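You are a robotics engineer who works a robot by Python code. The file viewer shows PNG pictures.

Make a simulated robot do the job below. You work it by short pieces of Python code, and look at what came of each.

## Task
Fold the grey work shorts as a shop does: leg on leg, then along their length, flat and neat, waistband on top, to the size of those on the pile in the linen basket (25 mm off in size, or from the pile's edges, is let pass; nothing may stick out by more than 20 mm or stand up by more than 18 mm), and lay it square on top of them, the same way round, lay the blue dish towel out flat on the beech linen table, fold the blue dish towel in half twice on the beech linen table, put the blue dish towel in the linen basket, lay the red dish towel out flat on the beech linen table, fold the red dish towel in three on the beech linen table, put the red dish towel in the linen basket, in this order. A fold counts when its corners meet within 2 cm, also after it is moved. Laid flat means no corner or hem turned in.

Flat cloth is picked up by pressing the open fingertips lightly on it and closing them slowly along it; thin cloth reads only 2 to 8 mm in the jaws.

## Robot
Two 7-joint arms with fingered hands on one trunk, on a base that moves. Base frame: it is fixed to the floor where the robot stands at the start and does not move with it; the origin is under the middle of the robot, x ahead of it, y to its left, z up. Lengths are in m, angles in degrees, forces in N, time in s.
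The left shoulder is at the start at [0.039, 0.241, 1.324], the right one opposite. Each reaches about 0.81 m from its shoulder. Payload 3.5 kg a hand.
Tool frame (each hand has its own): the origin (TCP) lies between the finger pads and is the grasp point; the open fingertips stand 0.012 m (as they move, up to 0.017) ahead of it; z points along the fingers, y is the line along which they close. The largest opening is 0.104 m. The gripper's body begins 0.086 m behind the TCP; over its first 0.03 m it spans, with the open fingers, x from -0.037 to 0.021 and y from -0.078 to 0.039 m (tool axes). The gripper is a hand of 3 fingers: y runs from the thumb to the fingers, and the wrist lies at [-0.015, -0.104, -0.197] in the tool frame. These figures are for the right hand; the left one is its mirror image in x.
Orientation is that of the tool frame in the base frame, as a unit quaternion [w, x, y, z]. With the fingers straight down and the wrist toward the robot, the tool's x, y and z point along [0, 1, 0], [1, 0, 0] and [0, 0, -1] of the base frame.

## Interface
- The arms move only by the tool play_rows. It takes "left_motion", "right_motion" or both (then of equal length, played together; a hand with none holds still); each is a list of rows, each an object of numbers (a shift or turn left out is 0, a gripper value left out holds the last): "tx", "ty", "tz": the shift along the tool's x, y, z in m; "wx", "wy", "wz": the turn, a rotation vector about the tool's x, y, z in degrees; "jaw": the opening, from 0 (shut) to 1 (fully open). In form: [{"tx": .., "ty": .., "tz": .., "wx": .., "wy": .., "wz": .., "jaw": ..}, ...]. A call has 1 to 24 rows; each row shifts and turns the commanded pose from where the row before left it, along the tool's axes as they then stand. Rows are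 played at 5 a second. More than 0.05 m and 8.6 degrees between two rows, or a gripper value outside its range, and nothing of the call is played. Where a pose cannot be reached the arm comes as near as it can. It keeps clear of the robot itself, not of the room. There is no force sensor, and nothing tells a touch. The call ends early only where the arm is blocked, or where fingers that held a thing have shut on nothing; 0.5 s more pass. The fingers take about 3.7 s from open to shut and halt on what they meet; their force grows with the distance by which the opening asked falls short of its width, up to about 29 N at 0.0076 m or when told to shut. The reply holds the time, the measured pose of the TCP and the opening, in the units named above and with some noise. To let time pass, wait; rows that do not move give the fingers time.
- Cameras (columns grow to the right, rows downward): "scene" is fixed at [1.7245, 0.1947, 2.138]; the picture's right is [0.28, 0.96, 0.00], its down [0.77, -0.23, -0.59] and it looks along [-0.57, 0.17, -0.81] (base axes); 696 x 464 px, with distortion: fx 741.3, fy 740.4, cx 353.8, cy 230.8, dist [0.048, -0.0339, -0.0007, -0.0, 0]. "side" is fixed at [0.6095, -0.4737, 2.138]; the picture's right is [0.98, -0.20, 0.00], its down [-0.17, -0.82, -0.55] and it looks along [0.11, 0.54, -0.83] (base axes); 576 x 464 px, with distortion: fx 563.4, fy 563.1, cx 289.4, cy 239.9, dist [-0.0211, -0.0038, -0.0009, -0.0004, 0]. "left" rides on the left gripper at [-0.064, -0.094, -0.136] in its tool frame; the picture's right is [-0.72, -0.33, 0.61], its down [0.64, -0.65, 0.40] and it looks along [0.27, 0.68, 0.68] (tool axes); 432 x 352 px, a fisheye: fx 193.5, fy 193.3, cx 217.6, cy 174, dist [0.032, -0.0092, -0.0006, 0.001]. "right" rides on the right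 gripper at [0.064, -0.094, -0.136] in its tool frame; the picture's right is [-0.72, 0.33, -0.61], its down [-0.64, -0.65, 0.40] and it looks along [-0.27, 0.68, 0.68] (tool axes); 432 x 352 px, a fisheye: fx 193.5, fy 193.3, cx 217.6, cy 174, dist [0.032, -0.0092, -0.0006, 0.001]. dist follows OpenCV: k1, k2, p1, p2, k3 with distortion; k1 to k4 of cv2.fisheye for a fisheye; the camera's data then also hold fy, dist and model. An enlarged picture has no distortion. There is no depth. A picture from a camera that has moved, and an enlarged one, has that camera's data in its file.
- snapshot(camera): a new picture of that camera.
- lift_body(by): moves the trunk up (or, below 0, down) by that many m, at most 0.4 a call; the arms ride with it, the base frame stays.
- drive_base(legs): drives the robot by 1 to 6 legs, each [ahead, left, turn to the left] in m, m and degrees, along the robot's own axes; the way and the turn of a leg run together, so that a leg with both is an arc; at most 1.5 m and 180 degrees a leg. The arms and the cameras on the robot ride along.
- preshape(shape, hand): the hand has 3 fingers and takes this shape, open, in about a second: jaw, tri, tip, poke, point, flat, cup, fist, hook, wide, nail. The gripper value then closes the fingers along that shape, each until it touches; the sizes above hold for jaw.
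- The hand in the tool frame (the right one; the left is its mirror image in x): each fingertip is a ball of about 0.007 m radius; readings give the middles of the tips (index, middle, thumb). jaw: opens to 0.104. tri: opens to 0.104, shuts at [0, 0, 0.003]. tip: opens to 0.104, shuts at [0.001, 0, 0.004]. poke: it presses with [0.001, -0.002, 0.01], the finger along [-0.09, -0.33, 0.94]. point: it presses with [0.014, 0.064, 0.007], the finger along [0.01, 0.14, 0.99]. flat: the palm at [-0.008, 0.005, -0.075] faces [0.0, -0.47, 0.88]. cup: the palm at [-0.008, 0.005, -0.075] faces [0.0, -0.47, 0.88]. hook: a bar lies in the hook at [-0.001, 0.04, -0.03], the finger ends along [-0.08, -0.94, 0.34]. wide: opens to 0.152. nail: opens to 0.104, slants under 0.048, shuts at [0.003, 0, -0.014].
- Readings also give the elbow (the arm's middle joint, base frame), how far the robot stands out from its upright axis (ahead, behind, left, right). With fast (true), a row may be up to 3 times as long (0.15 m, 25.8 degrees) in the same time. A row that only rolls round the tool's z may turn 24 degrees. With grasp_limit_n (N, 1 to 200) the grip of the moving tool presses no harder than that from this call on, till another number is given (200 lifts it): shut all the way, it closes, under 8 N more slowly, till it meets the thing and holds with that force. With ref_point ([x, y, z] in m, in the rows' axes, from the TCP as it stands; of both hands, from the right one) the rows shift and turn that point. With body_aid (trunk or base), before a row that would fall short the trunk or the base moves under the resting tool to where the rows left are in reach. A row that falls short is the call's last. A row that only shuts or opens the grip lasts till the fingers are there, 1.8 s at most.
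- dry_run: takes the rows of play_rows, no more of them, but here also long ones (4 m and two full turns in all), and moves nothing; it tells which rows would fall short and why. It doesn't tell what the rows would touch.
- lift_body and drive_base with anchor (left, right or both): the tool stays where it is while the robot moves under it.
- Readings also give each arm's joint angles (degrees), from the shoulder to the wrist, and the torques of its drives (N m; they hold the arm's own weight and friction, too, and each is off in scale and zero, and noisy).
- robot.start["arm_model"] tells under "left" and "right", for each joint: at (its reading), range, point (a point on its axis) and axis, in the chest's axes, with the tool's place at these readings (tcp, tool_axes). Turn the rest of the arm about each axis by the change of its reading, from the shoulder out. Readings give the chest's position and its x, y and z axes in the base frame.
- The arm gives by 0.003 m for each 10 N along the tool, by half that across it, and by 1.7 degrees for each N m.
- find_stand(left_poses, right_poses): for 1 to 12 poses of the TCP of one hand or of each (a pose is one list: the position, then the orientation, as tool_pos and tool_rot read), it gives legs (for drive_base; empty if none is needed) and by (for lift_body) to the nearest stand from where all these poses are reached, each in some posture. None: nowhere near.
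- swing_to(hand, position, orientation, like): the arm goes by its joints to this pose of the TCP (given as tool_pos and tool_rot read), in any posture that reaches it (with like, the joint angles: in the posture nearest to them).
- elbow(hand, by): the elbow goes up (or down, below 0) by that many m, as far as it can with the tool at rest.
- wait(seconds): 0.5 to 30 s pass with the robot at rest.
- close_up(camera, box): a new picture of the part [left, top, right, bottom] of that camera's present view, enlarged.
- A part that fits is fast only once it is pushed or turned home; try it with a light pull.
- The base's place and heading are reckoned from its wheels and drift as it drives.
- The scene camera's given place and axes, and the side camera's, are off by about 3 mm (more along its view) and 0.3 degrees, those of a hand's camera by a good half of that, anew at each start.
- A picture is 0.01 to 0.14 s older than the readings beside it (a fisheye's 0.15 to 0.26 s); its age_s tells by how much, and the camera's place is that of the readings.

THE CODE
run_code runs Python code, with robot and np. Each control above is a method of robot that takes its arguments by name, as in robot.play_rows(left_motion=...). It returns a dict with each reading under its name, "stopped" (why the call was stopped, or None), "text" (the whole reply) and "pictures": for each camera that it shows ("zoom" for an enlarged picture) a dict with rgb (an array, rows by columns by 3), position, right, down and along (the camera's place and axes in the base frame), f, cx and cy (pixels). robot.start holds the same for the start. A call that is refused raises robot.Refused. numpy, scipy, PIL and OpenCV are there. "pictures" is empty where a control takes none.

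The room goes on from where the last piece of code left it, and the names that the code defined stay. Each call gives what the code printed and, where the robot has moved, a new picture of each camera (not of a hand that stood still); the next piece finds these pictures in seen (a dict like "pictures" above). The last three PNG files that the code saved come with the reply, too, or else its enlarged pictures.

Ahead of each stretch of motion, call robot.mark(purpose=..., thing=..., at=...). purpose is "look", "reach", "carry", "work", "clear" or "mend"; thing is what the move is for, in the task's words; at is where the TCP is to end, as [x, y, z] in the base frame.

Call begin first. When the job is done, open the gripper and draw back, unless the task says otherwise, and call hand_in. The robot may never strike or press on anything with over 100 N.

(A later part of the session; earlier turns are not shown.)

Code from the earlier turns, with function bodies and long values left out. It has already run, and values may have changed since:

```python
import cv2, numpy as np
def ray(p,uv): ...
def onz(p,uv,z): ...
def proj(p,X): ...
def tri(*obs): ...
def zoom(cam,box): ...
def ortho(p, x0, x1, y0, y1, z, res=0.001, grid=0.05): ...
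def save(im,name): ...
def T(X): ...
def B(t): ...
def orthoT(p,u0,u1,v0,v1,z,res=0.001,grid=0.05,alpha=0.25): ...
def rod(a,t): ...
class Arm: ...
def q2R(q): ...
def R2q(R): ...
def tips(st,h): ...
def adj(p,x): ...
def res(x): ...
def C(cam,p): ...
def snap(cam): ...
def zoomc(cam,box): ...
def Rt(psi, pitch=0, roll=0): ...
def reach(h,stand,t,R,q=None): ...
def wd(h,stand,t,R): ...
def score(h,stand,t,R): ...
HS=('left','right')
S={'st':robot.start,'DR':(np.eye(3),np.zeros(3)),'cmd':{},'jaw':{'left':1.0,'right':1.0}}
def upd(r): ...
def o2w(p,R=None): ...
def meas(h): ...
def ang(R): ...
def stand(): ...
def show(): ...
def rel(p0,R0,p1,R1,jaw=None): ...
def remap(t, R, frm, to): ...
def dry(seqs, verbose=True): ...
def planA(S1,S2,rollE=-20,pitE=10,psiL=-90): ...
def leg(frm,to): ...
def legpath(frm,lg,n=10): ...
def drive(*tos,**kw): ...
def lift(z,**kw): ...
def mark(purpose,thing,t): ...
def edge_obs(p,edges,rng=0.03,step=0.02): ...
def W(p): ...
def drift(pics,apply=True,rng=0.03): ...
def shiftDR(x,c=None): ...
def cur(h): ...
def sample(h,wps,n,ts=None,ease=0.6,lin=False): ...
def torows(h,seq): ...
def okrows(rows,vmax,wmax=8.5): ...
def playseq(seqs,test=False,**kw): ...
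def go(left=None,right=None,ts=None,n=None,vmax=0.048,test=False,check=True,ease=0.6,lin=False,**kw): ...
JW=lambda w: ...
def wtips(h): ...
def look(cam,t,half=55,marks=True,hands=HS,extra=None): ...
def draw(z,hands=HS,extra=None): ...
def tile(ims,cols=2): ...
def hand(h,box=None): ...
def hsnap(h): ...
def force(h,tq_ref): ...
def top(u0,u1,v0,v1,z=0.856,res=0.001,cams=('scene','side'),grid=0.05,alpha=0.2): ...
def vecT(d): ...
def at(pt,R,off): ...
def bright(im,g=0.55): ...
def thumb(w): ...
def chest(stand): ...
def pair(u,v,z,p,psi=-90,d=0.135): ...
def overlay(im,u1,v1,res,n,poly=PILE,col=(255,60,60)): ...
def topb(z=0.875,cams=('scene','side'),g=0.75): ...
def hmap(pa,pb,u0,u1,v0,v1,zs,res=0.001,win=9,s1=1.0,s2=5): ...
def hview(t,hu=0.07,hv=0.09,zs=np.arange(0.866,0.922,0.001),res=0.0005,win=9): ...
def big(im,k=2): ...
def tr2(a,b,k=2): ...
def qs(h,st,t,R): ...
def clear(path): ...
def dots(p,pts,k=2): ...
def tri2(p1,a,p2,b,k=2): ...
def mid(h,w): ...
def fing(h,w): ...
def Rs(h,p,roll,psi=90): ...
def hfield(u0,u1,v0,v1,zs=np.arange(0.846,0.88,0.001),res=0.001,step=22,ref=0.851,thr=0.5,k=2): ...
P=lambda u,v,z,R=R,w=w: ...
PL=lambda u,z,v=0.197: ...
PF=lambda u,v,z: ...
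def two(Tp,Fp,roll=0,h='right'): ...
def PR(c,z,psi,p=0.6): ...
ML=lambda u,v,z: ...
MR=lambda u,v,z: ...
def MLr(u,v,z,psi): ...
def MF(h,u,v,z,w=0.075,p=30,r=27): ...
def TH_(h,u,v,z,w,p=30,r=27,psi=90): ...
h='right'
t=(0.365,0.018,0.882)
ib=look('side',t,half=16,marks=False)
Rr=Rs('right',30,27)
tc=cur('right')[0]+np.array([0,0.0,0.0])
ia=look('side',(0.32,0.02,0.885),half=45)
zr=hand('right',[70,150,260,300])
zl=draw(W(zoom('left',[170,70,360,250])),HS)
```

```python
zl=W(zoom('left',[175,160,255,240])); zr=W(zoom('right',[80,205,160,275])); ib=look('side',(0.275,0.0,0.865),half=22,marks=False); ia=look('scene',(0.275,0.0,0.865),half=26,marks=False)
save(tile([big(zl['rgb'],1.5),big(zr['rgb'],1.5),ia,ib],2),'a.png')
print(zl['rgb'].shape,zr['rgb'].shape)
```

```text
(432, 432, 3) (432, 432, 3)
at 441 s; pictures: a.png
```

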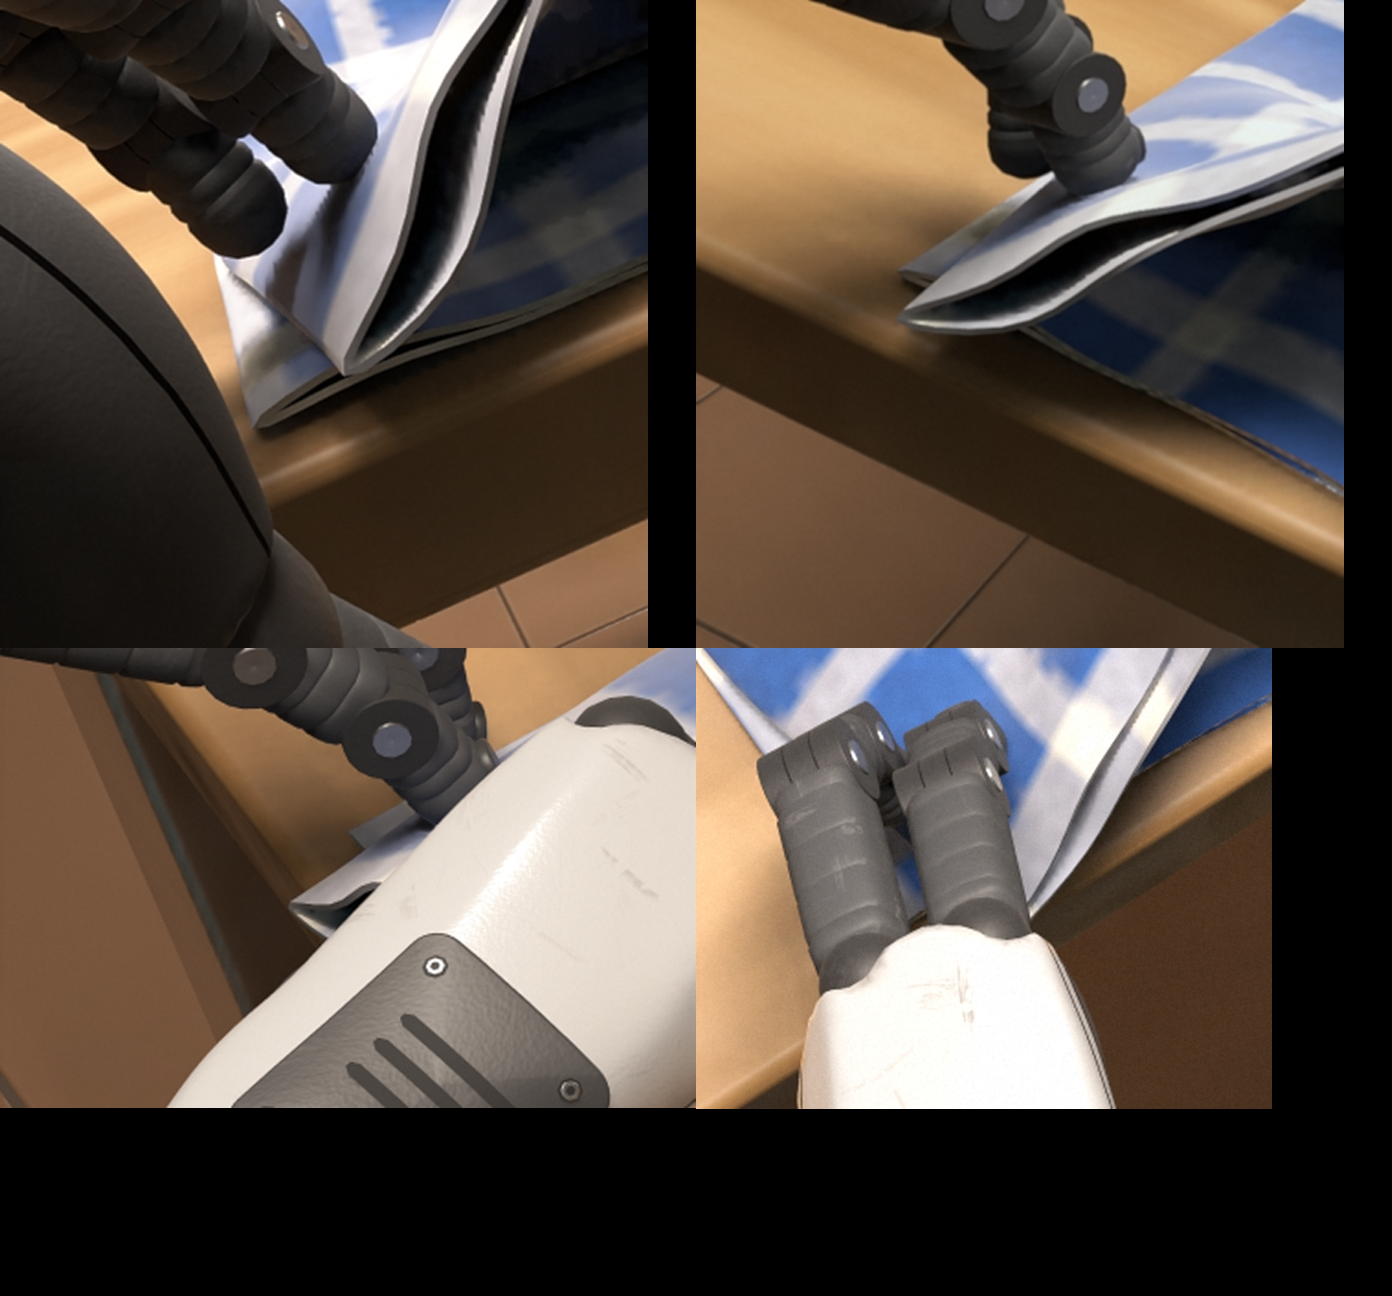

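```python
pa=S['zscene']
for nm,l_,r_,s_ in (('top tube',(346,373),(900-696,320),(291,908-648)),('bottom tube',(256,429),(900-696,273),(350,831-648))):
    print(nm,'l+r',tri2(zl,l_,zr,r_,k=1.5))
    p,e=tri((zl,(l_[0]/1.5,l_[1]/1.5)),(pa,s_)); print('  l+scene',T(p),e)
```

```text
top tube l+r (array([ 0.2728, -0.0043,  0.8605]), [0.0003, 0.0003])
  l+scene [ 0.2723 -0.0093  0.8636] [0.0004, 0.0004]
bottom tube l+r (array([0.2582, 0.0115, 0.8506]), [0.0003, 0.0003])
  l+scene [0.258  0.0062 0.8539] [0.0007, 0.0007]
at 441 s; pictures: none, as the robot has not moved
```

```python
h='left'
mark('mend','blue dish towel',TH_(h,0.29,0.006,0.8685,0.0)[0])
go(left=[TH_(h,0.288,-0.022,0.849,0.060),TH_(h,0.291,-0.013,0.860,0.044),TH_(h,0.291,-0.003,0.869,0.028),TH_(h,0.290,0.007,0.869,0.014)],ts=[4,6.5,9,11.5],n=12,ease=0.2)
show(); print(T(wtips('left')))
ia=look('side',(0.31,0.02,0.885),half=36); zl=hand('left',[170,140,290,260]); zr=draw(W(zoom('right',[80,160,220,270])),HS)
save(tile([ia,big(zr,1.3),big(zl,1.3)],3),'a.png')
```

```text
dry: 12 rows ok
t 444.3 stand [ 0.3161 -0.3873 90.8145  1.2646]
  left [0.2883 0.0177 0.8783] [ 90.2  29.9 -27. ] w 0.0179 elbow [-0.0801 -0.186   1.055 ] q [42.4, 36.2, -96.5, 115.2, -40.8, -62.9, 118.9]
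  right [0.3675 0.0308 0.9322] [89.9 29.9 27.2] w 0.0 elbow [ 0.742  -0.1687  1.089 ] q [48.9, 43.5, -95.6, 125.8, -33.1, -64.8, 115.6]
[[0.2954 0.03   0.8834]
 [0.2805 0.0354 0.8783]
 [0.2902 0.0048 0.8688]]
at 445 s; pictures: scene, left, side, a.png
```

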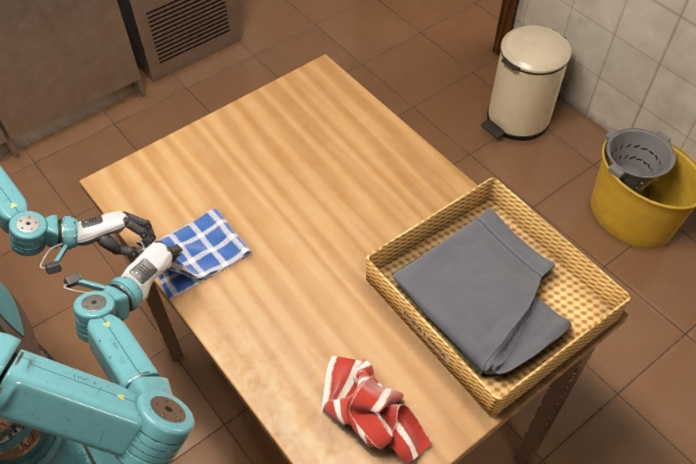

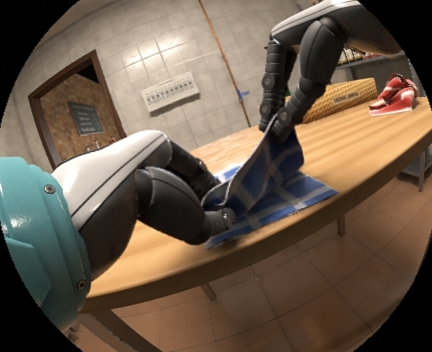

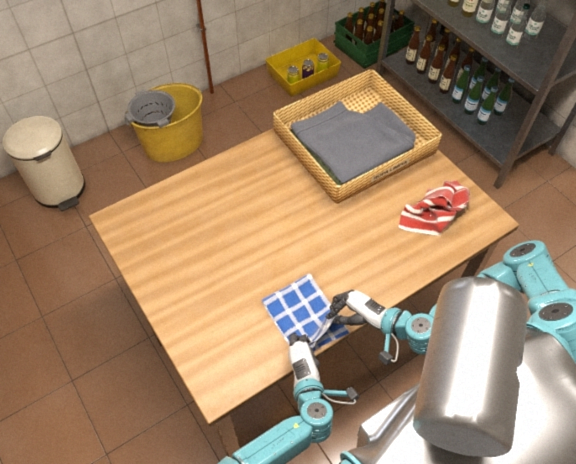

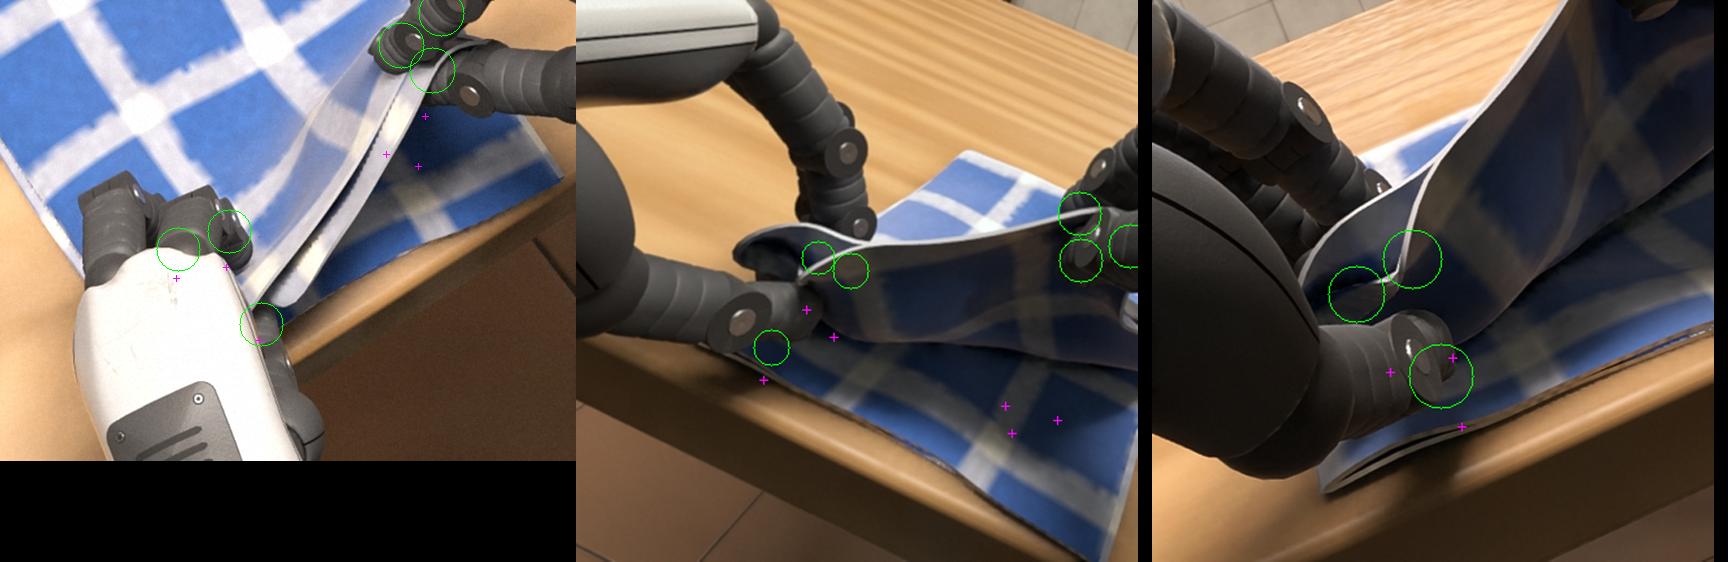

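```python
Rl=Rs('left',30,27); tl=cur('left')[0]
go(left=[(tl,Rl,0.0)],n=1,grasp_limit_n=10)
go(left=[(tl,Rl,0.0)],n=2)
def PP(uc,v,z,p,r=26,d=0.102,dv=0):
    return (np.array([uc-d/2,v+dv/2,z]),Rs('left',p,r),0.0),(np.array([uc+d/2,v-dv/2,z]),Rs('right',p,r),0.0)
a1=PP(0.325,0.055,0.94,30,27,0.096,0.008); a2=PP(0.335,0.105,0.99,28,26,dv=0.01); a3=PP(0.342,0.175,1.035,26,26,dv=0.012)
mark('work','blue dish towel',a3[1][0])
go(left=[a1[0],a2[0],a3[0]],right=[a1[1],a2[1],a3[1]],ts=[4,8,13],n=13,ease=0.5)
show()
ia=look('scene',(0.33,0.12,0.92),half=75); ib=look('side',(0.33,0.12,0.92),half=65)
save(tile([ia,ib]),'a.png')
save(np.hstack([big(hsnap('left')['rgb']),big(hsnap('right')['rgb'])]),'b.png')
```

```text
dry: 1 rows ok
dry: 2 rows ok
dry: 13 rows ok
t 449.5 stand [ 0.3161 -0.3873 90.8145  1.2652]
  left [0.2923 0.1807 1.0349] [ 90.2  25.7 -26.2] w 0.0059 elbow [-0.0659 -0.0942  1.16  ] q [71.8, 33.0, -84.8, 107.4, 6.7, -53.6, 99.7]
  right [0.3908 0.1694 1.0352] [90.2 26.3 26.2] w 0.0 elbow [ 0.7454 -0.1123  1.179 ] q [73.7, 44.3, -88.4, 114.4, 4.9, -49.9, 103.7]
at 450 s; pictures: scene, right, left, side, a.png, b.png
```

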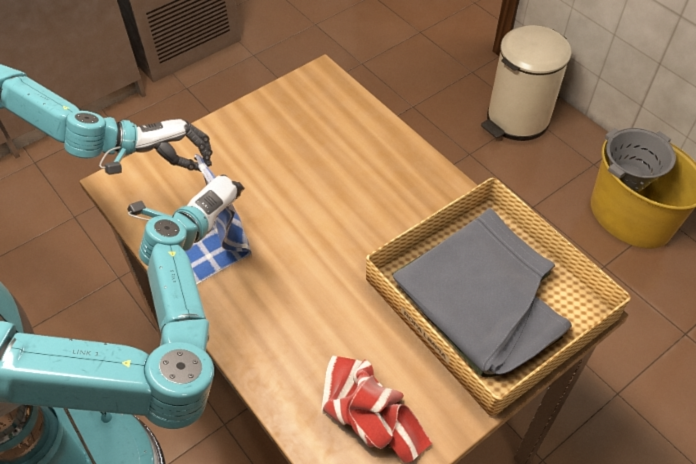

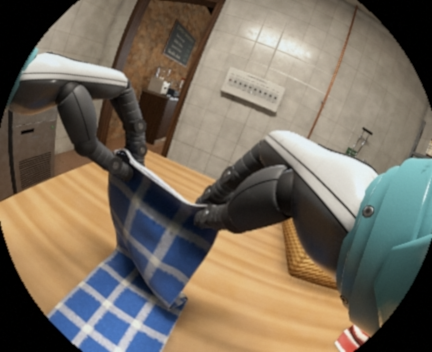

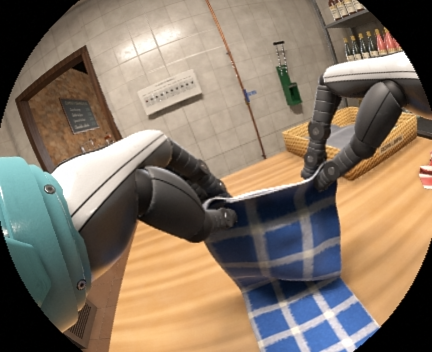

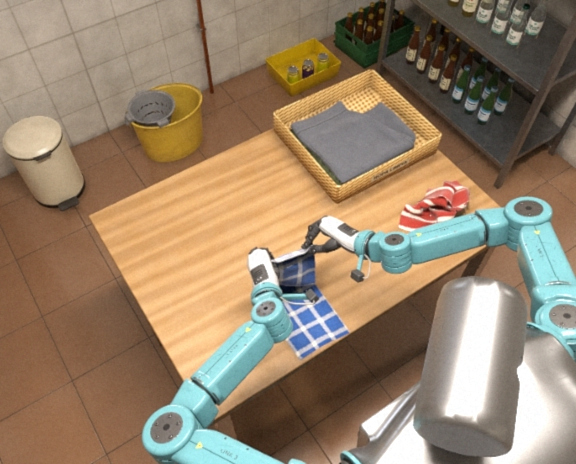

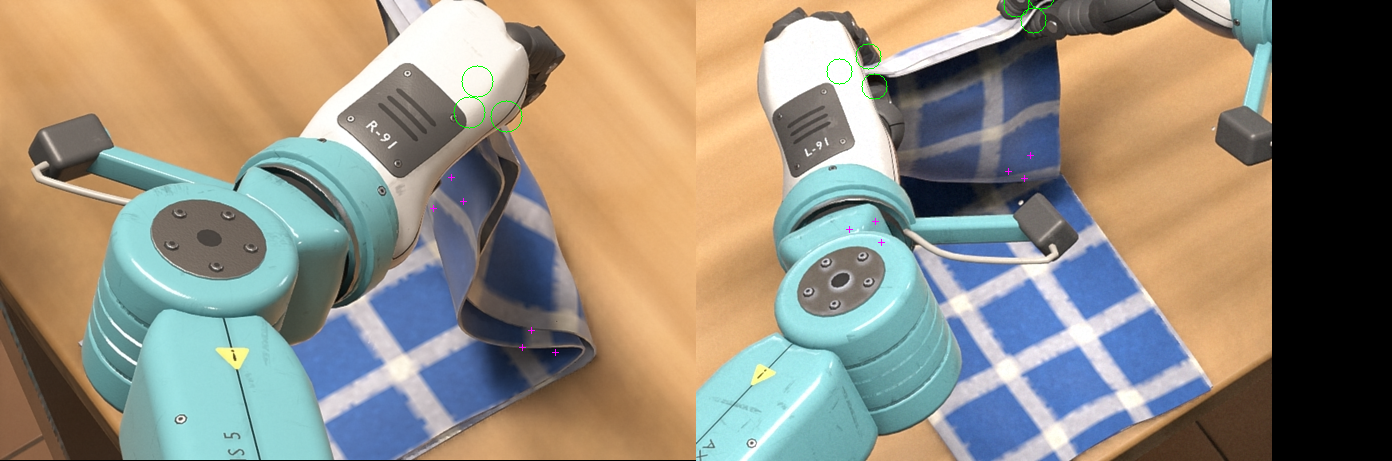

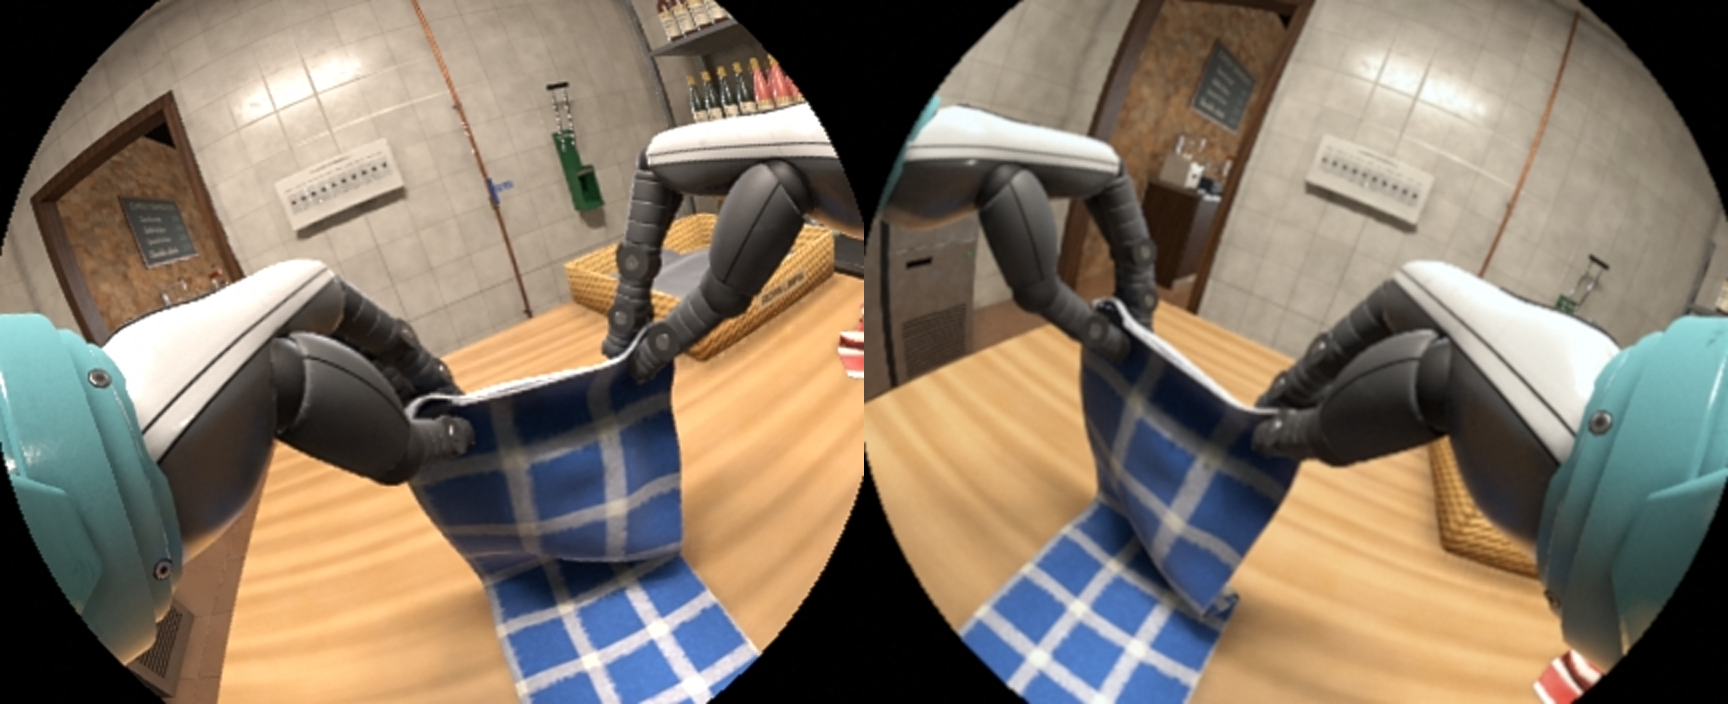

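```python
a4=PP(0.346,0.225,1.058,24,26,dv=0.012)
go(left=[a4[0]],right=[a4[1]],n=5)
show()
ia=look('scene',(0.39,0.19,0.92),half=45,marks=False); ib=look('side',(0.33,0.10,0.88),half=60,marks=False)
save(tile([ia,ib]),'a.png')
zl=W(zoom('left',[180,170,400,350])); zr=W(zoom('right',[40,150,260,350]))
save(np.hstack([big(zl['rgb']),big(zr['rgb'])]),'b.png')
save(top(0.21,0.45,-0.03,0.26,res=0.0005,z=0.854,cams=('side','left','right'),grid=0.02),'c.png')
```

```text
dry: 5 rows ok
t 451.1 stand [ 0.3161 -0.3873 90.8145  1.2653]
  left [0.2965 0.2305 1.0585] [ 90.   23.9 -26.3] w 0.0059 elbow [-0.0463 -0.074   1.187 ] q [78.4, 28.8, -85.1, 95.4, 17.7, -47.0, 94.3]
  right [0.3952 0.219  1.0585] [90.4 24.3 26.1] w 0.0 elbow [ 0.7319 -0.0946  1.201 ] q [80.0, 41.1, -88.0, 103.6, 17.3, -43.3, 96.7]
at 451 s; pictures: scene, right, left, side, a.png, b.png, c.png
```

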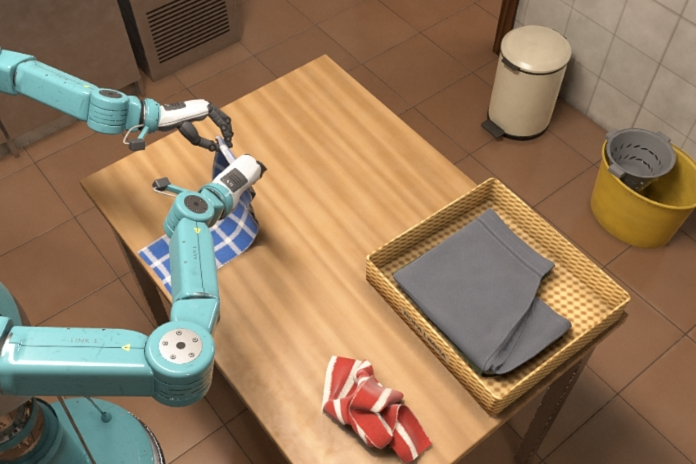

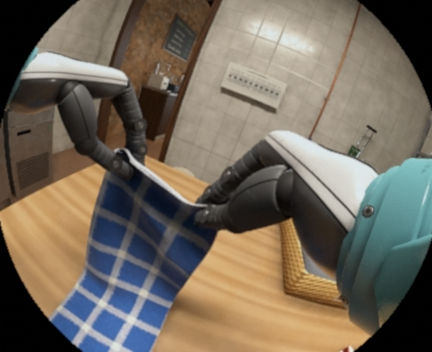

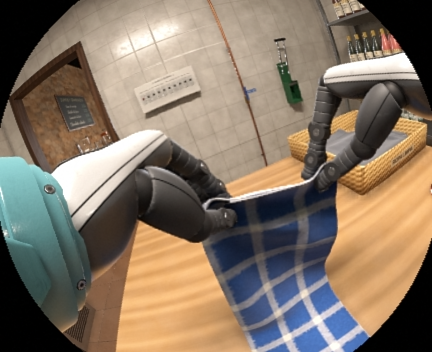

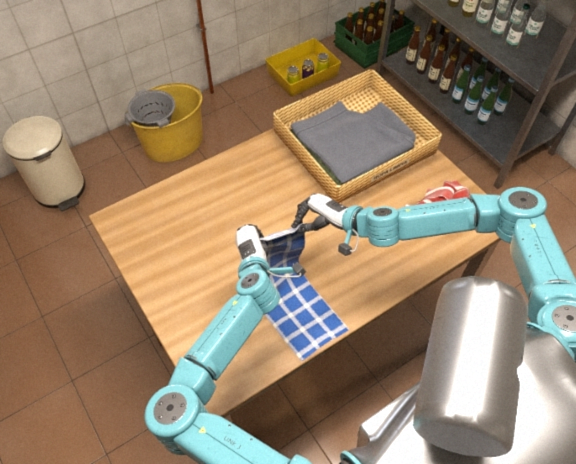

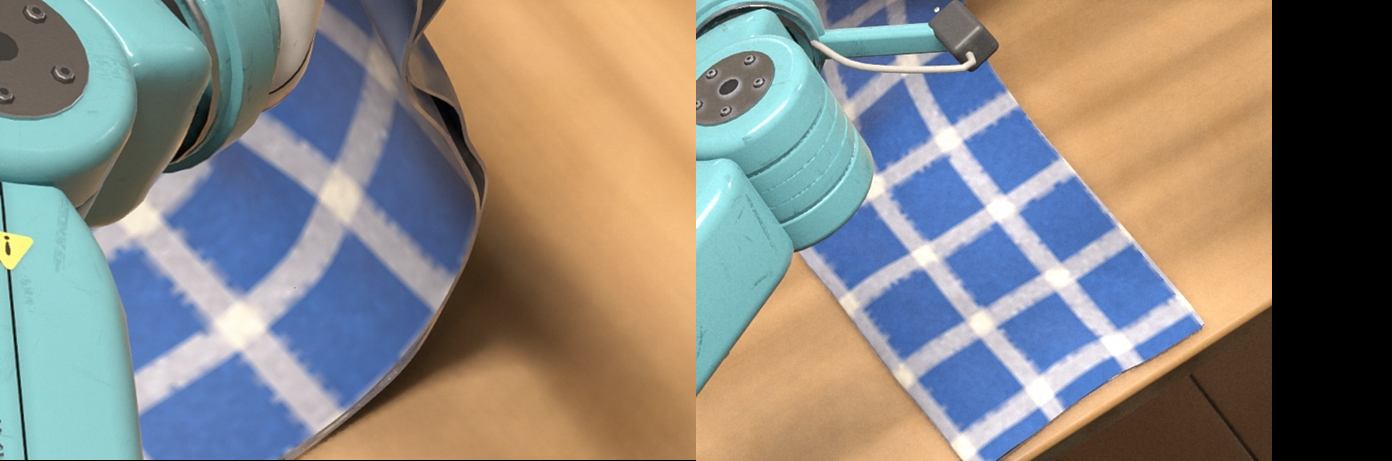

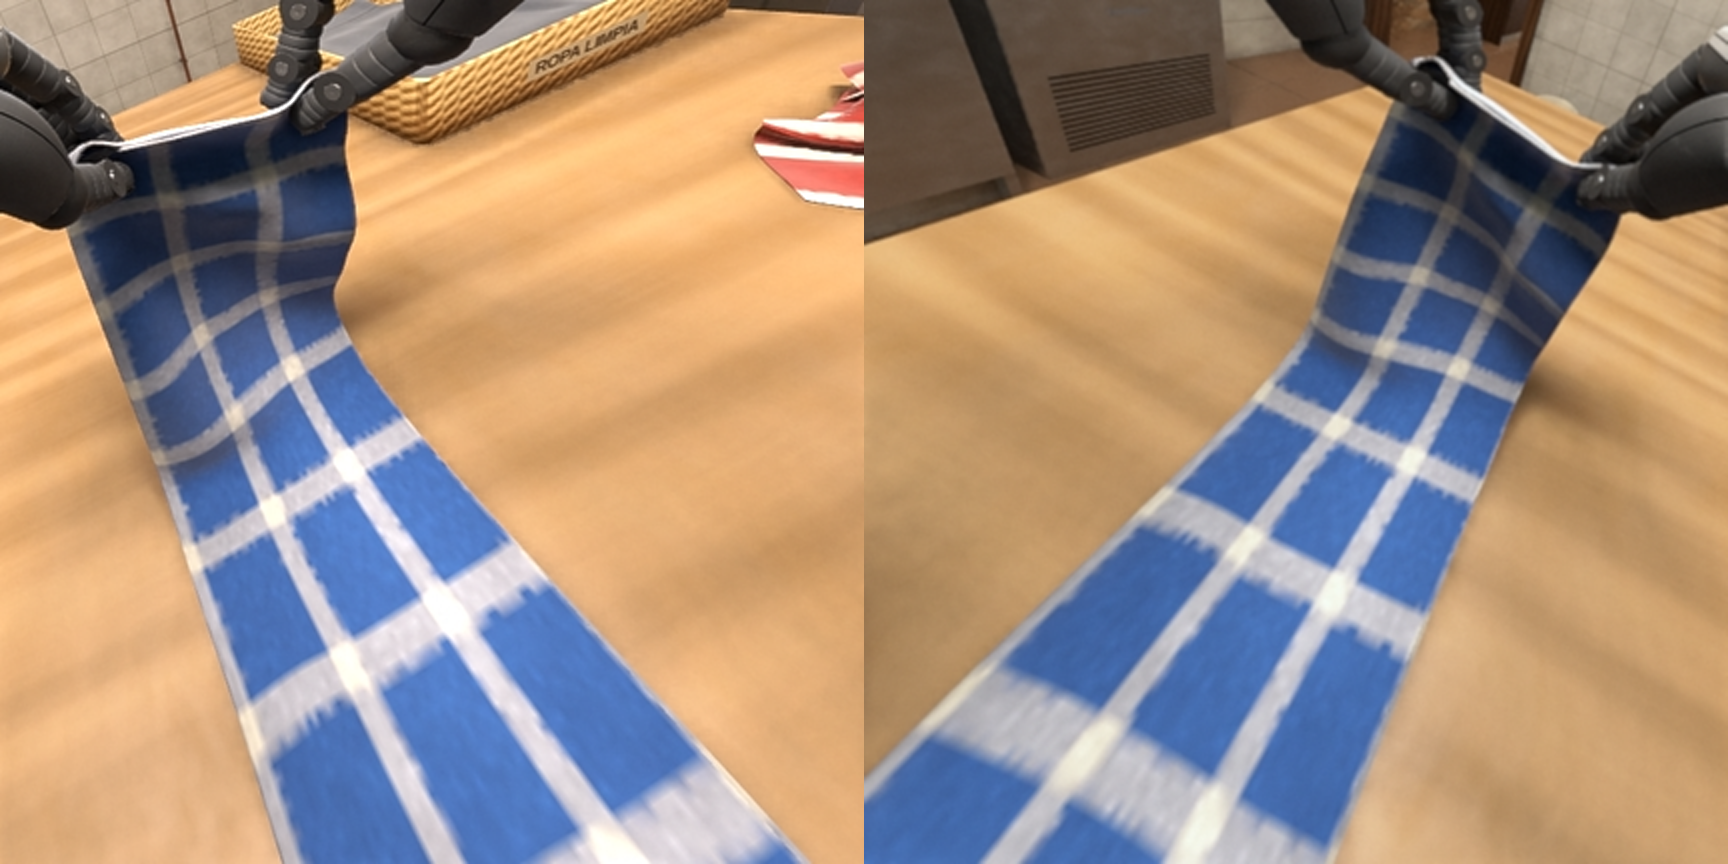

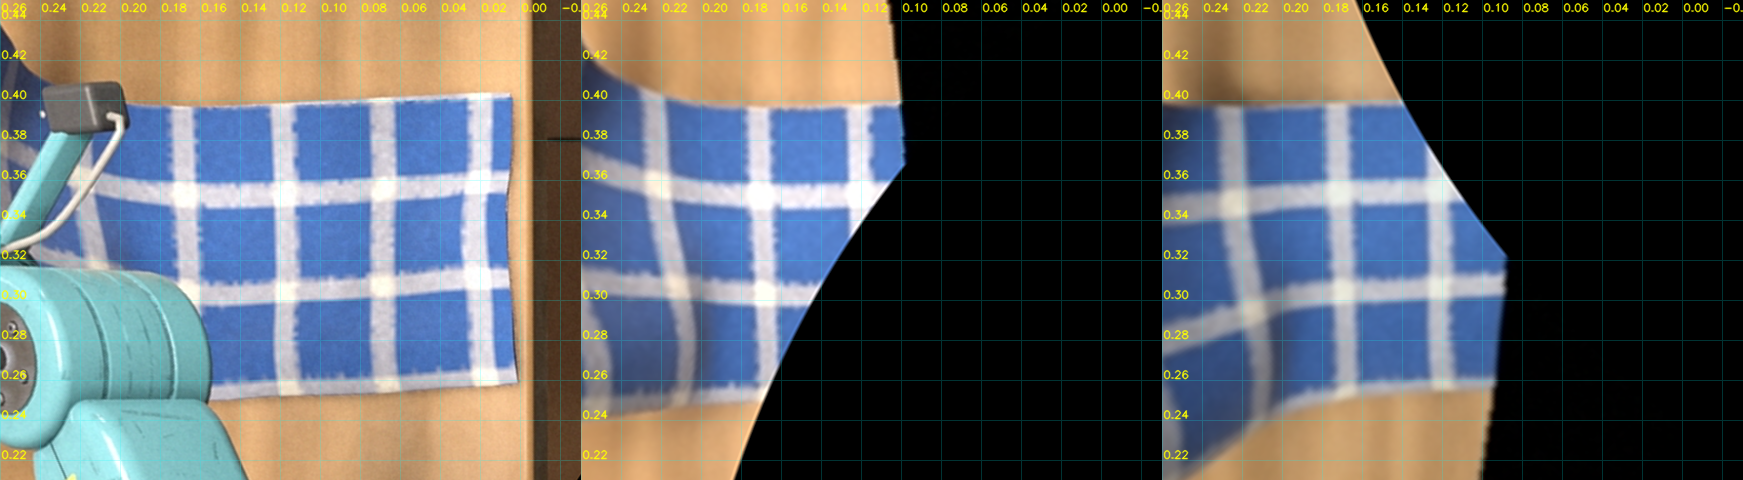

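```python
b1=PP(0.330,0.154,1.013,26,26,0.102,-0.006); b2=PP(0.330,0.093,0.974,28,26,0.102,-0.010); b3=PP(0.3315,0.053,0.919,30,27,0.101,-0.012)
mark('work','blue dish towel',(0.381,0.037,0.878))
go(left=[b1[0],b2[0],b3[0]],right=[b1[1],b2[1],b3[1]],ts=[5,9.5,14],n=14,ease=0.6)
show()
ia=look('scene',(0.37,0.14,0.87),half=50,marks=False); ib=look('side',(0.33,0.11,0.87),half=60,marks=False)
save(tile([ia,ib]),'a.png')
zl=W(zoom('left',[170,120,370,300])); zr=W(zoom('right',[60,120,260,300]))
save(np.hstack([big(zl['rgb'],1.6),big(zr['rgb'],1.6)]),'b.png')
save(top(0.21,0.45,-0.03,0.26,res=0.0005,z=0.857,cams=('scene','side'),grid=0.02),'c.png')
```

```text
dry: 14 rows ok
t 454.6 stand [ 0.3161 -0.3873 90.8145  1.2653]
  left [0.2817 0.0473 0.9194] [ 90.3  29.7 -27.1] w 0.0055 elbow [-0.09   -0.1705  1.077 ] q [47.8, 38.4, -93.0, 119.2, -31.8, -61.6, 114.3]
  right [0.3802 0.0585 0.9188] [89.9 30.  27.6] w 0.0 elbow [ 0.7464 -0.1679  1.095 ] q [49.7, 44.4, -94.3, 119.8, -33.3, -58.0, 119.0]
at 455 s; pictures: scene, right, left, side, a.png, b.png, c.png
```

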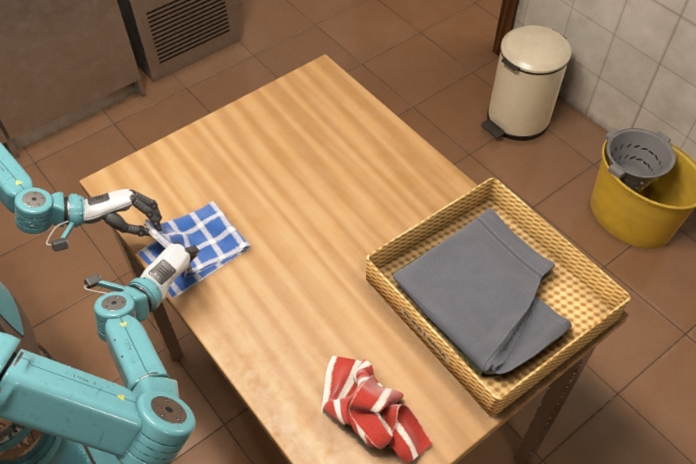

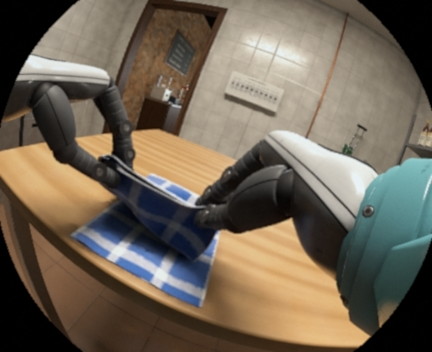

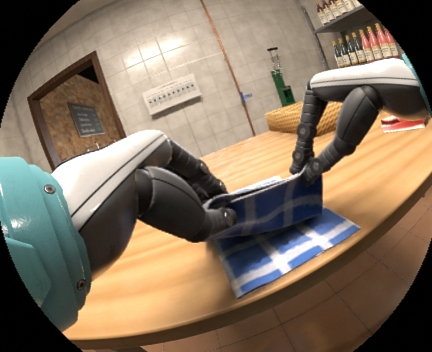

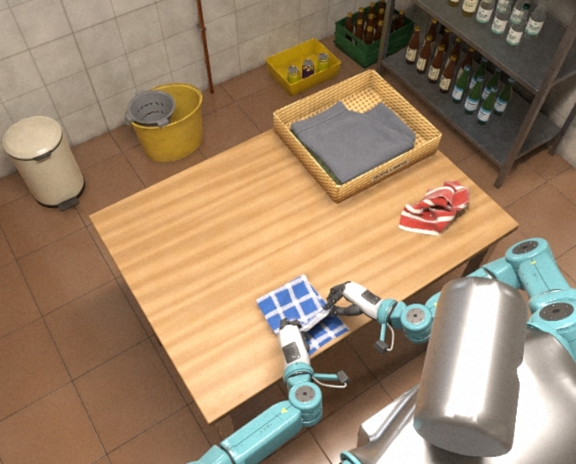

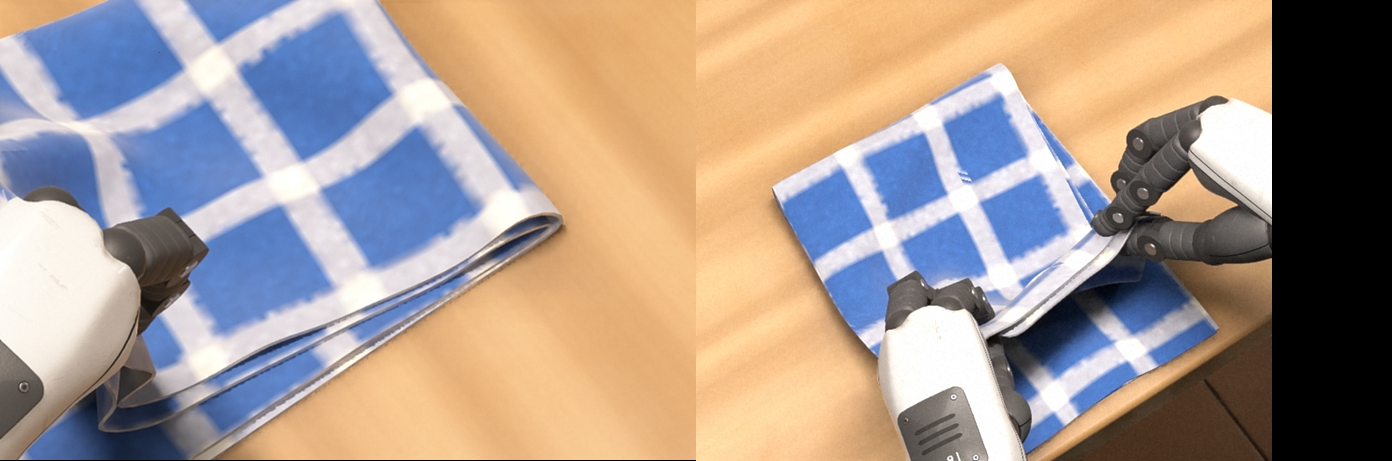

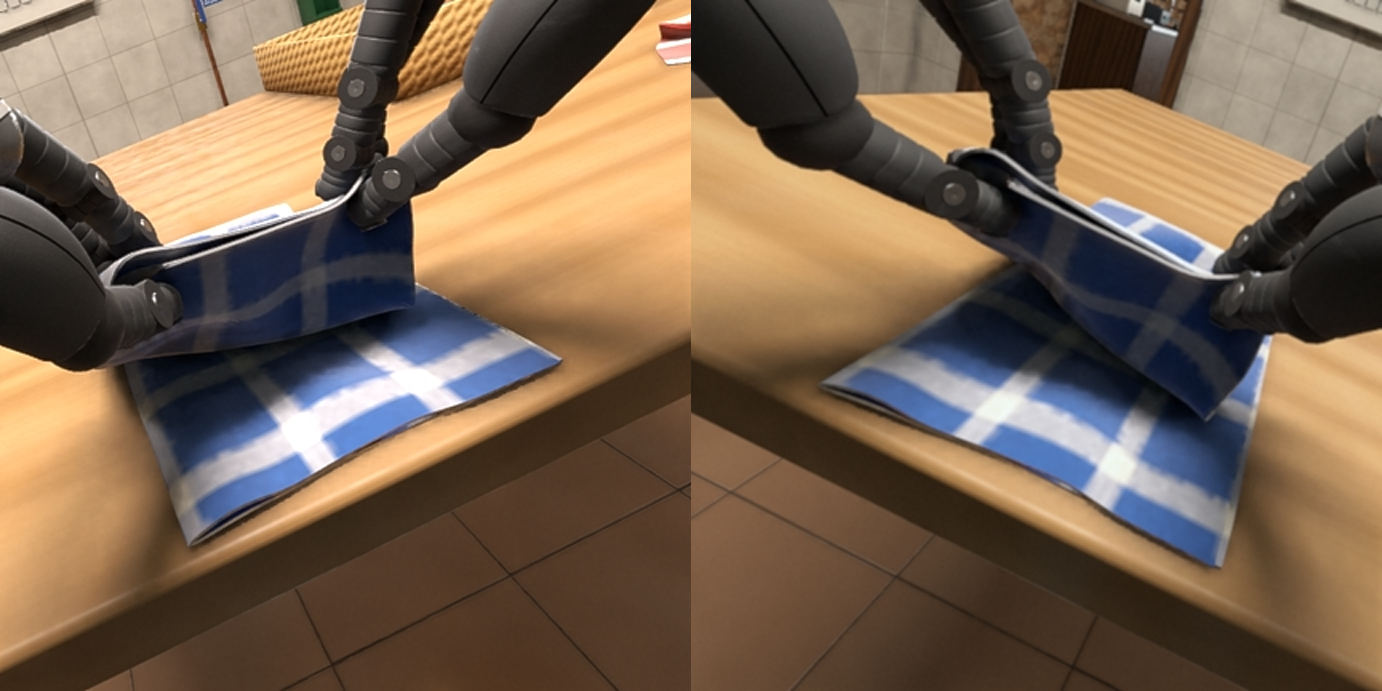

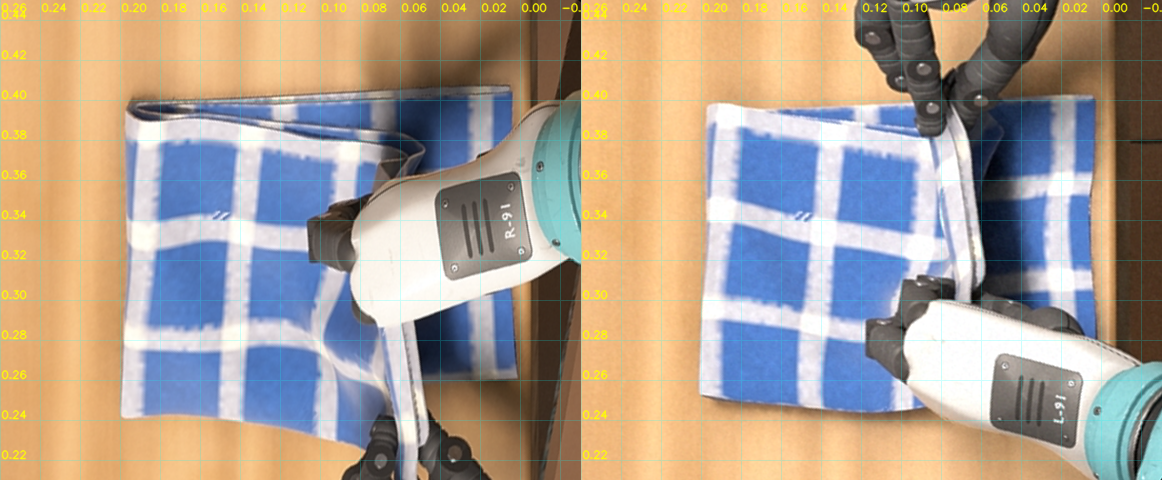

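```python
def LR(uc,vl,zl,vr,zr,p,r=26,d=0.101):
    return (np.array([uc-d/2,vl,zl]),Rs('left',p,r),0.0),(np.array([uc+d/2,vr,zr]),Rs('right',p,r),0.0)
c=[LR(0.330,0.125,0.995,0.13,0.99,28),LR(0.326,0.222,1.058,0.224,1.046,25),LR(0.328,0.163,1.013,0.167,1.001,26),LR(0.331,0.100,0.972,0.108,0.960,28),LR(0.3325,0.052,0.919,0.062,0.912,30,27)]
go(left=[x[0] for x in c[:2]],right=[x[1] for x in c[:2]],n=9)
zl=W(zoom('left',[180,170,400,350]))
go(left=[x[0] for x in c[2:]],right=[x[1] for x in c[2:]],ts=[5,10,15],n=15,ease=0.5)
show()
ia=look('scene',(0.37,0.14,0.87),half=50,marks=False); ib=look('side',(0.33,0.11,0.87),half=60,marks=False)
save(tile([ia,ib,zl['rgb']],3)[:,:1800],'a.png')
save(top(0.21,0.45,-0.03,0.26,res=0.0005,z=0.857,cams=('scene','side'),grid=0.02),'c.png')
```

```text
dry: 9 rows ok
dry: 15 rows ok
t 461.0 stand [ 0.3161 -0.3873 90.8145  1.2655]
  left [0.2833 0.0518 0.9193] [ 90.1  30.1 -27.1] w 0.0055 elbow [-0.0885 -0.1689  1.077 ] q [48.0, 38.0, -92.8, 118.2, -32.0, -60.8, 114.6]
  right [0.381  0.0621 0.9126] [90.2 30.1 27.1] w 0.0 elbow [ 0.7446 -0.1705  1.092 ] q [48.6, 44.1, -93.4, 118.1, -34.0, -56.6, 119.0]
at 461 s; pictures: scene, right, left, side, a.png, c.png
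```

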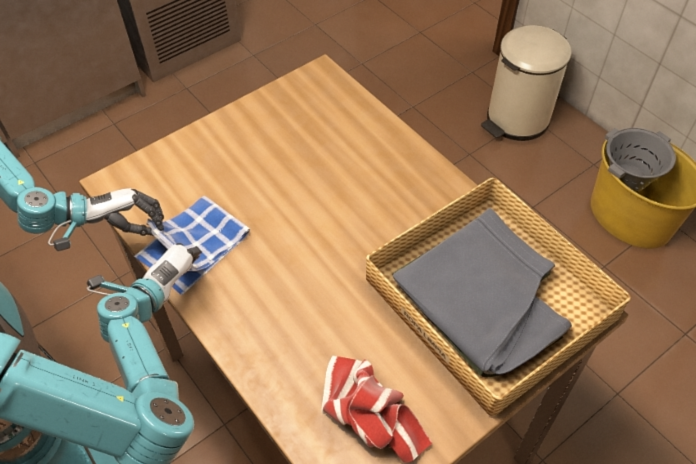

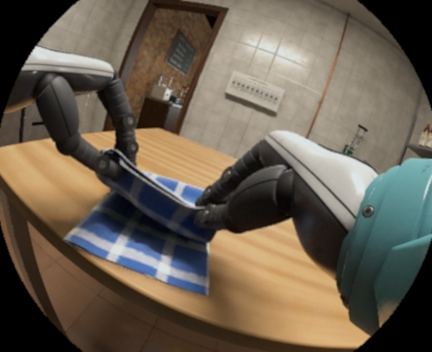

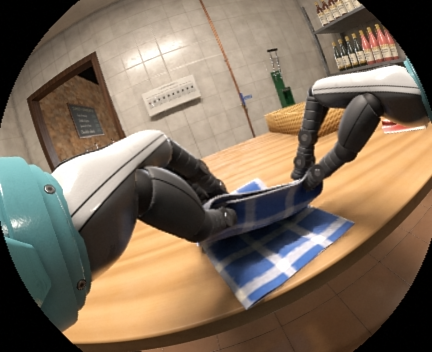

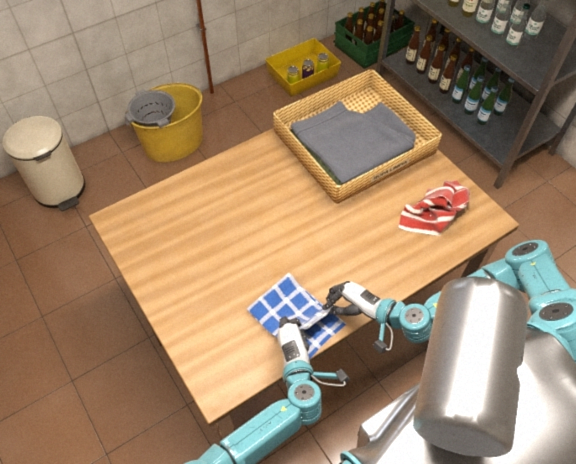

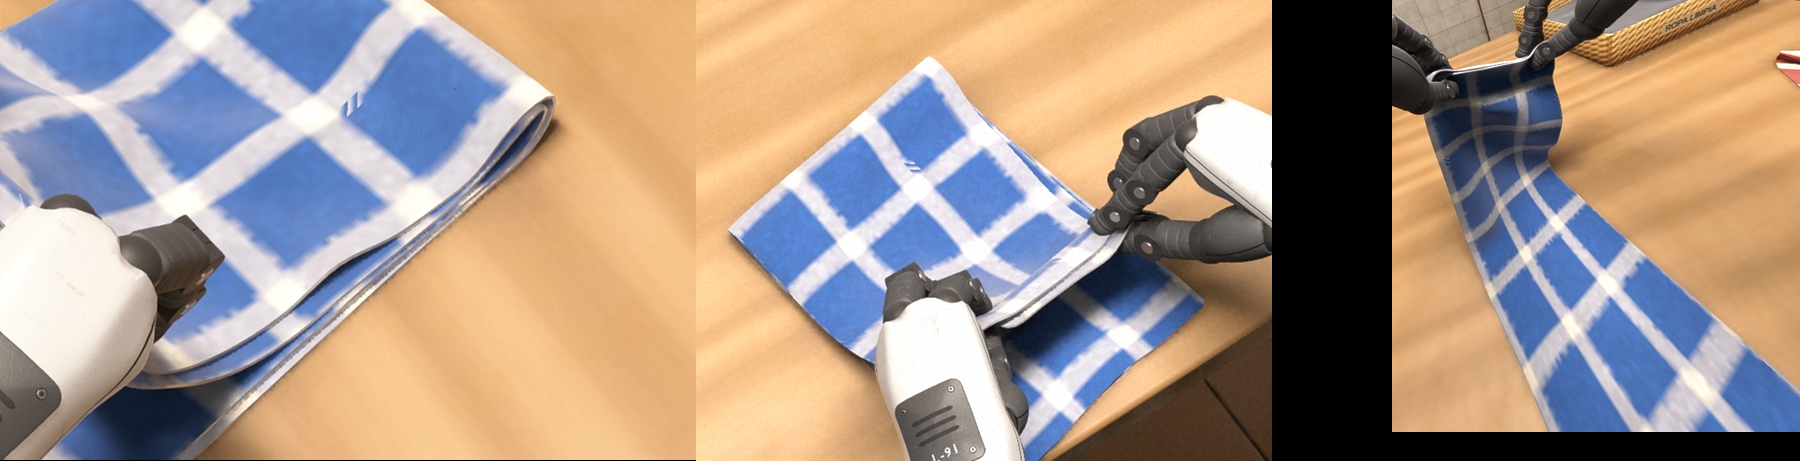

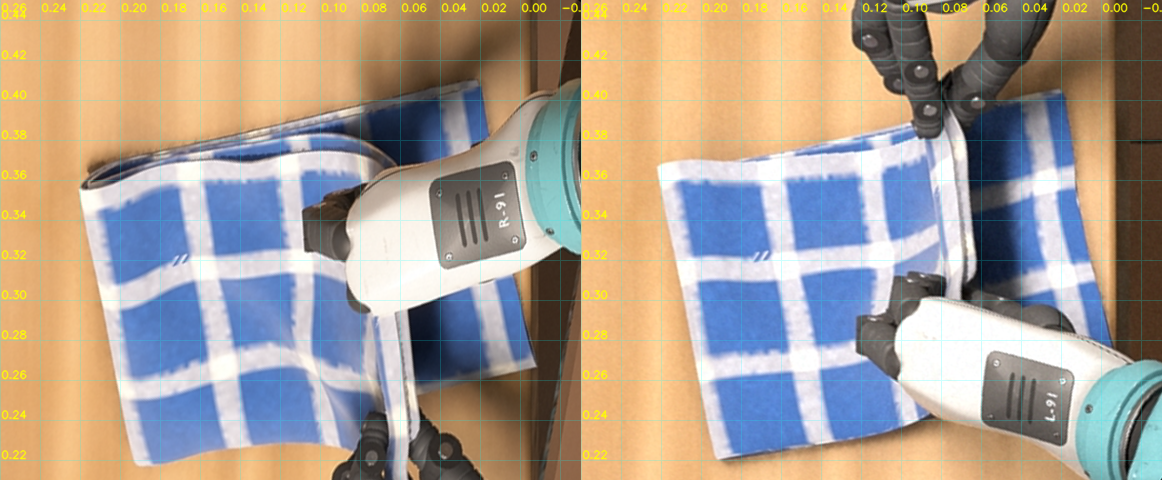

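```python
Rl=Rs('left',30,27,99); Rr=Rs('right',30,27,99)
tl=np.array([0.285,0.020,0.879]); tr_=np.array([0.3825,0.041,0.879])
go(left=[(tl,Rl,0.0)],right=[(tr_,Rr,0.0)],n=6)
show()
ia=look('scene',(0.37,0.10,0.87),half=50,marks=False); ib=look('side',(0.33,0.08,0.87),half=55,marks=False)
save(tile([ia,ib]),'a.png')
zl=W(zoom('left',[170,120,370,300])); zr=W(zoom('right',[60,120,260,300]))
save(np.hstack([big(zl['rgb'],1.6),big(zr['rgb'],1.6)]),'b.png')
save(top(0.19,0.45,-0.03,0.26,res=0.0005,z=0.857,cams=('scene','side'),grid=0.02),'c.png')
```

```text
dry: 6 rows ok
t 462.6 stand [ 0.3161 -0.3873 90.8145  1.2648]
  left [0.2855 0.0208 0.879 ] [ 99.2  30.2 -27.3] w 0.0051 elbow [-0.06   -0.1921  1.037 ] q [38.9, 31.9, -94.2, 114.2, -41.4, -73.1, 118.2]
  right [0.3824 0.0412 0.8785] [99.  30.1 27.1] w 0.0 elbow [ 0.7558 -0.1853  1.089 ] q [45.6, 46.8, -94.6, 113.3, -44.1, -43.9, 125.1]
at 463 s; pictures: scene, right, left, side, a.png, b.png, c.png
```

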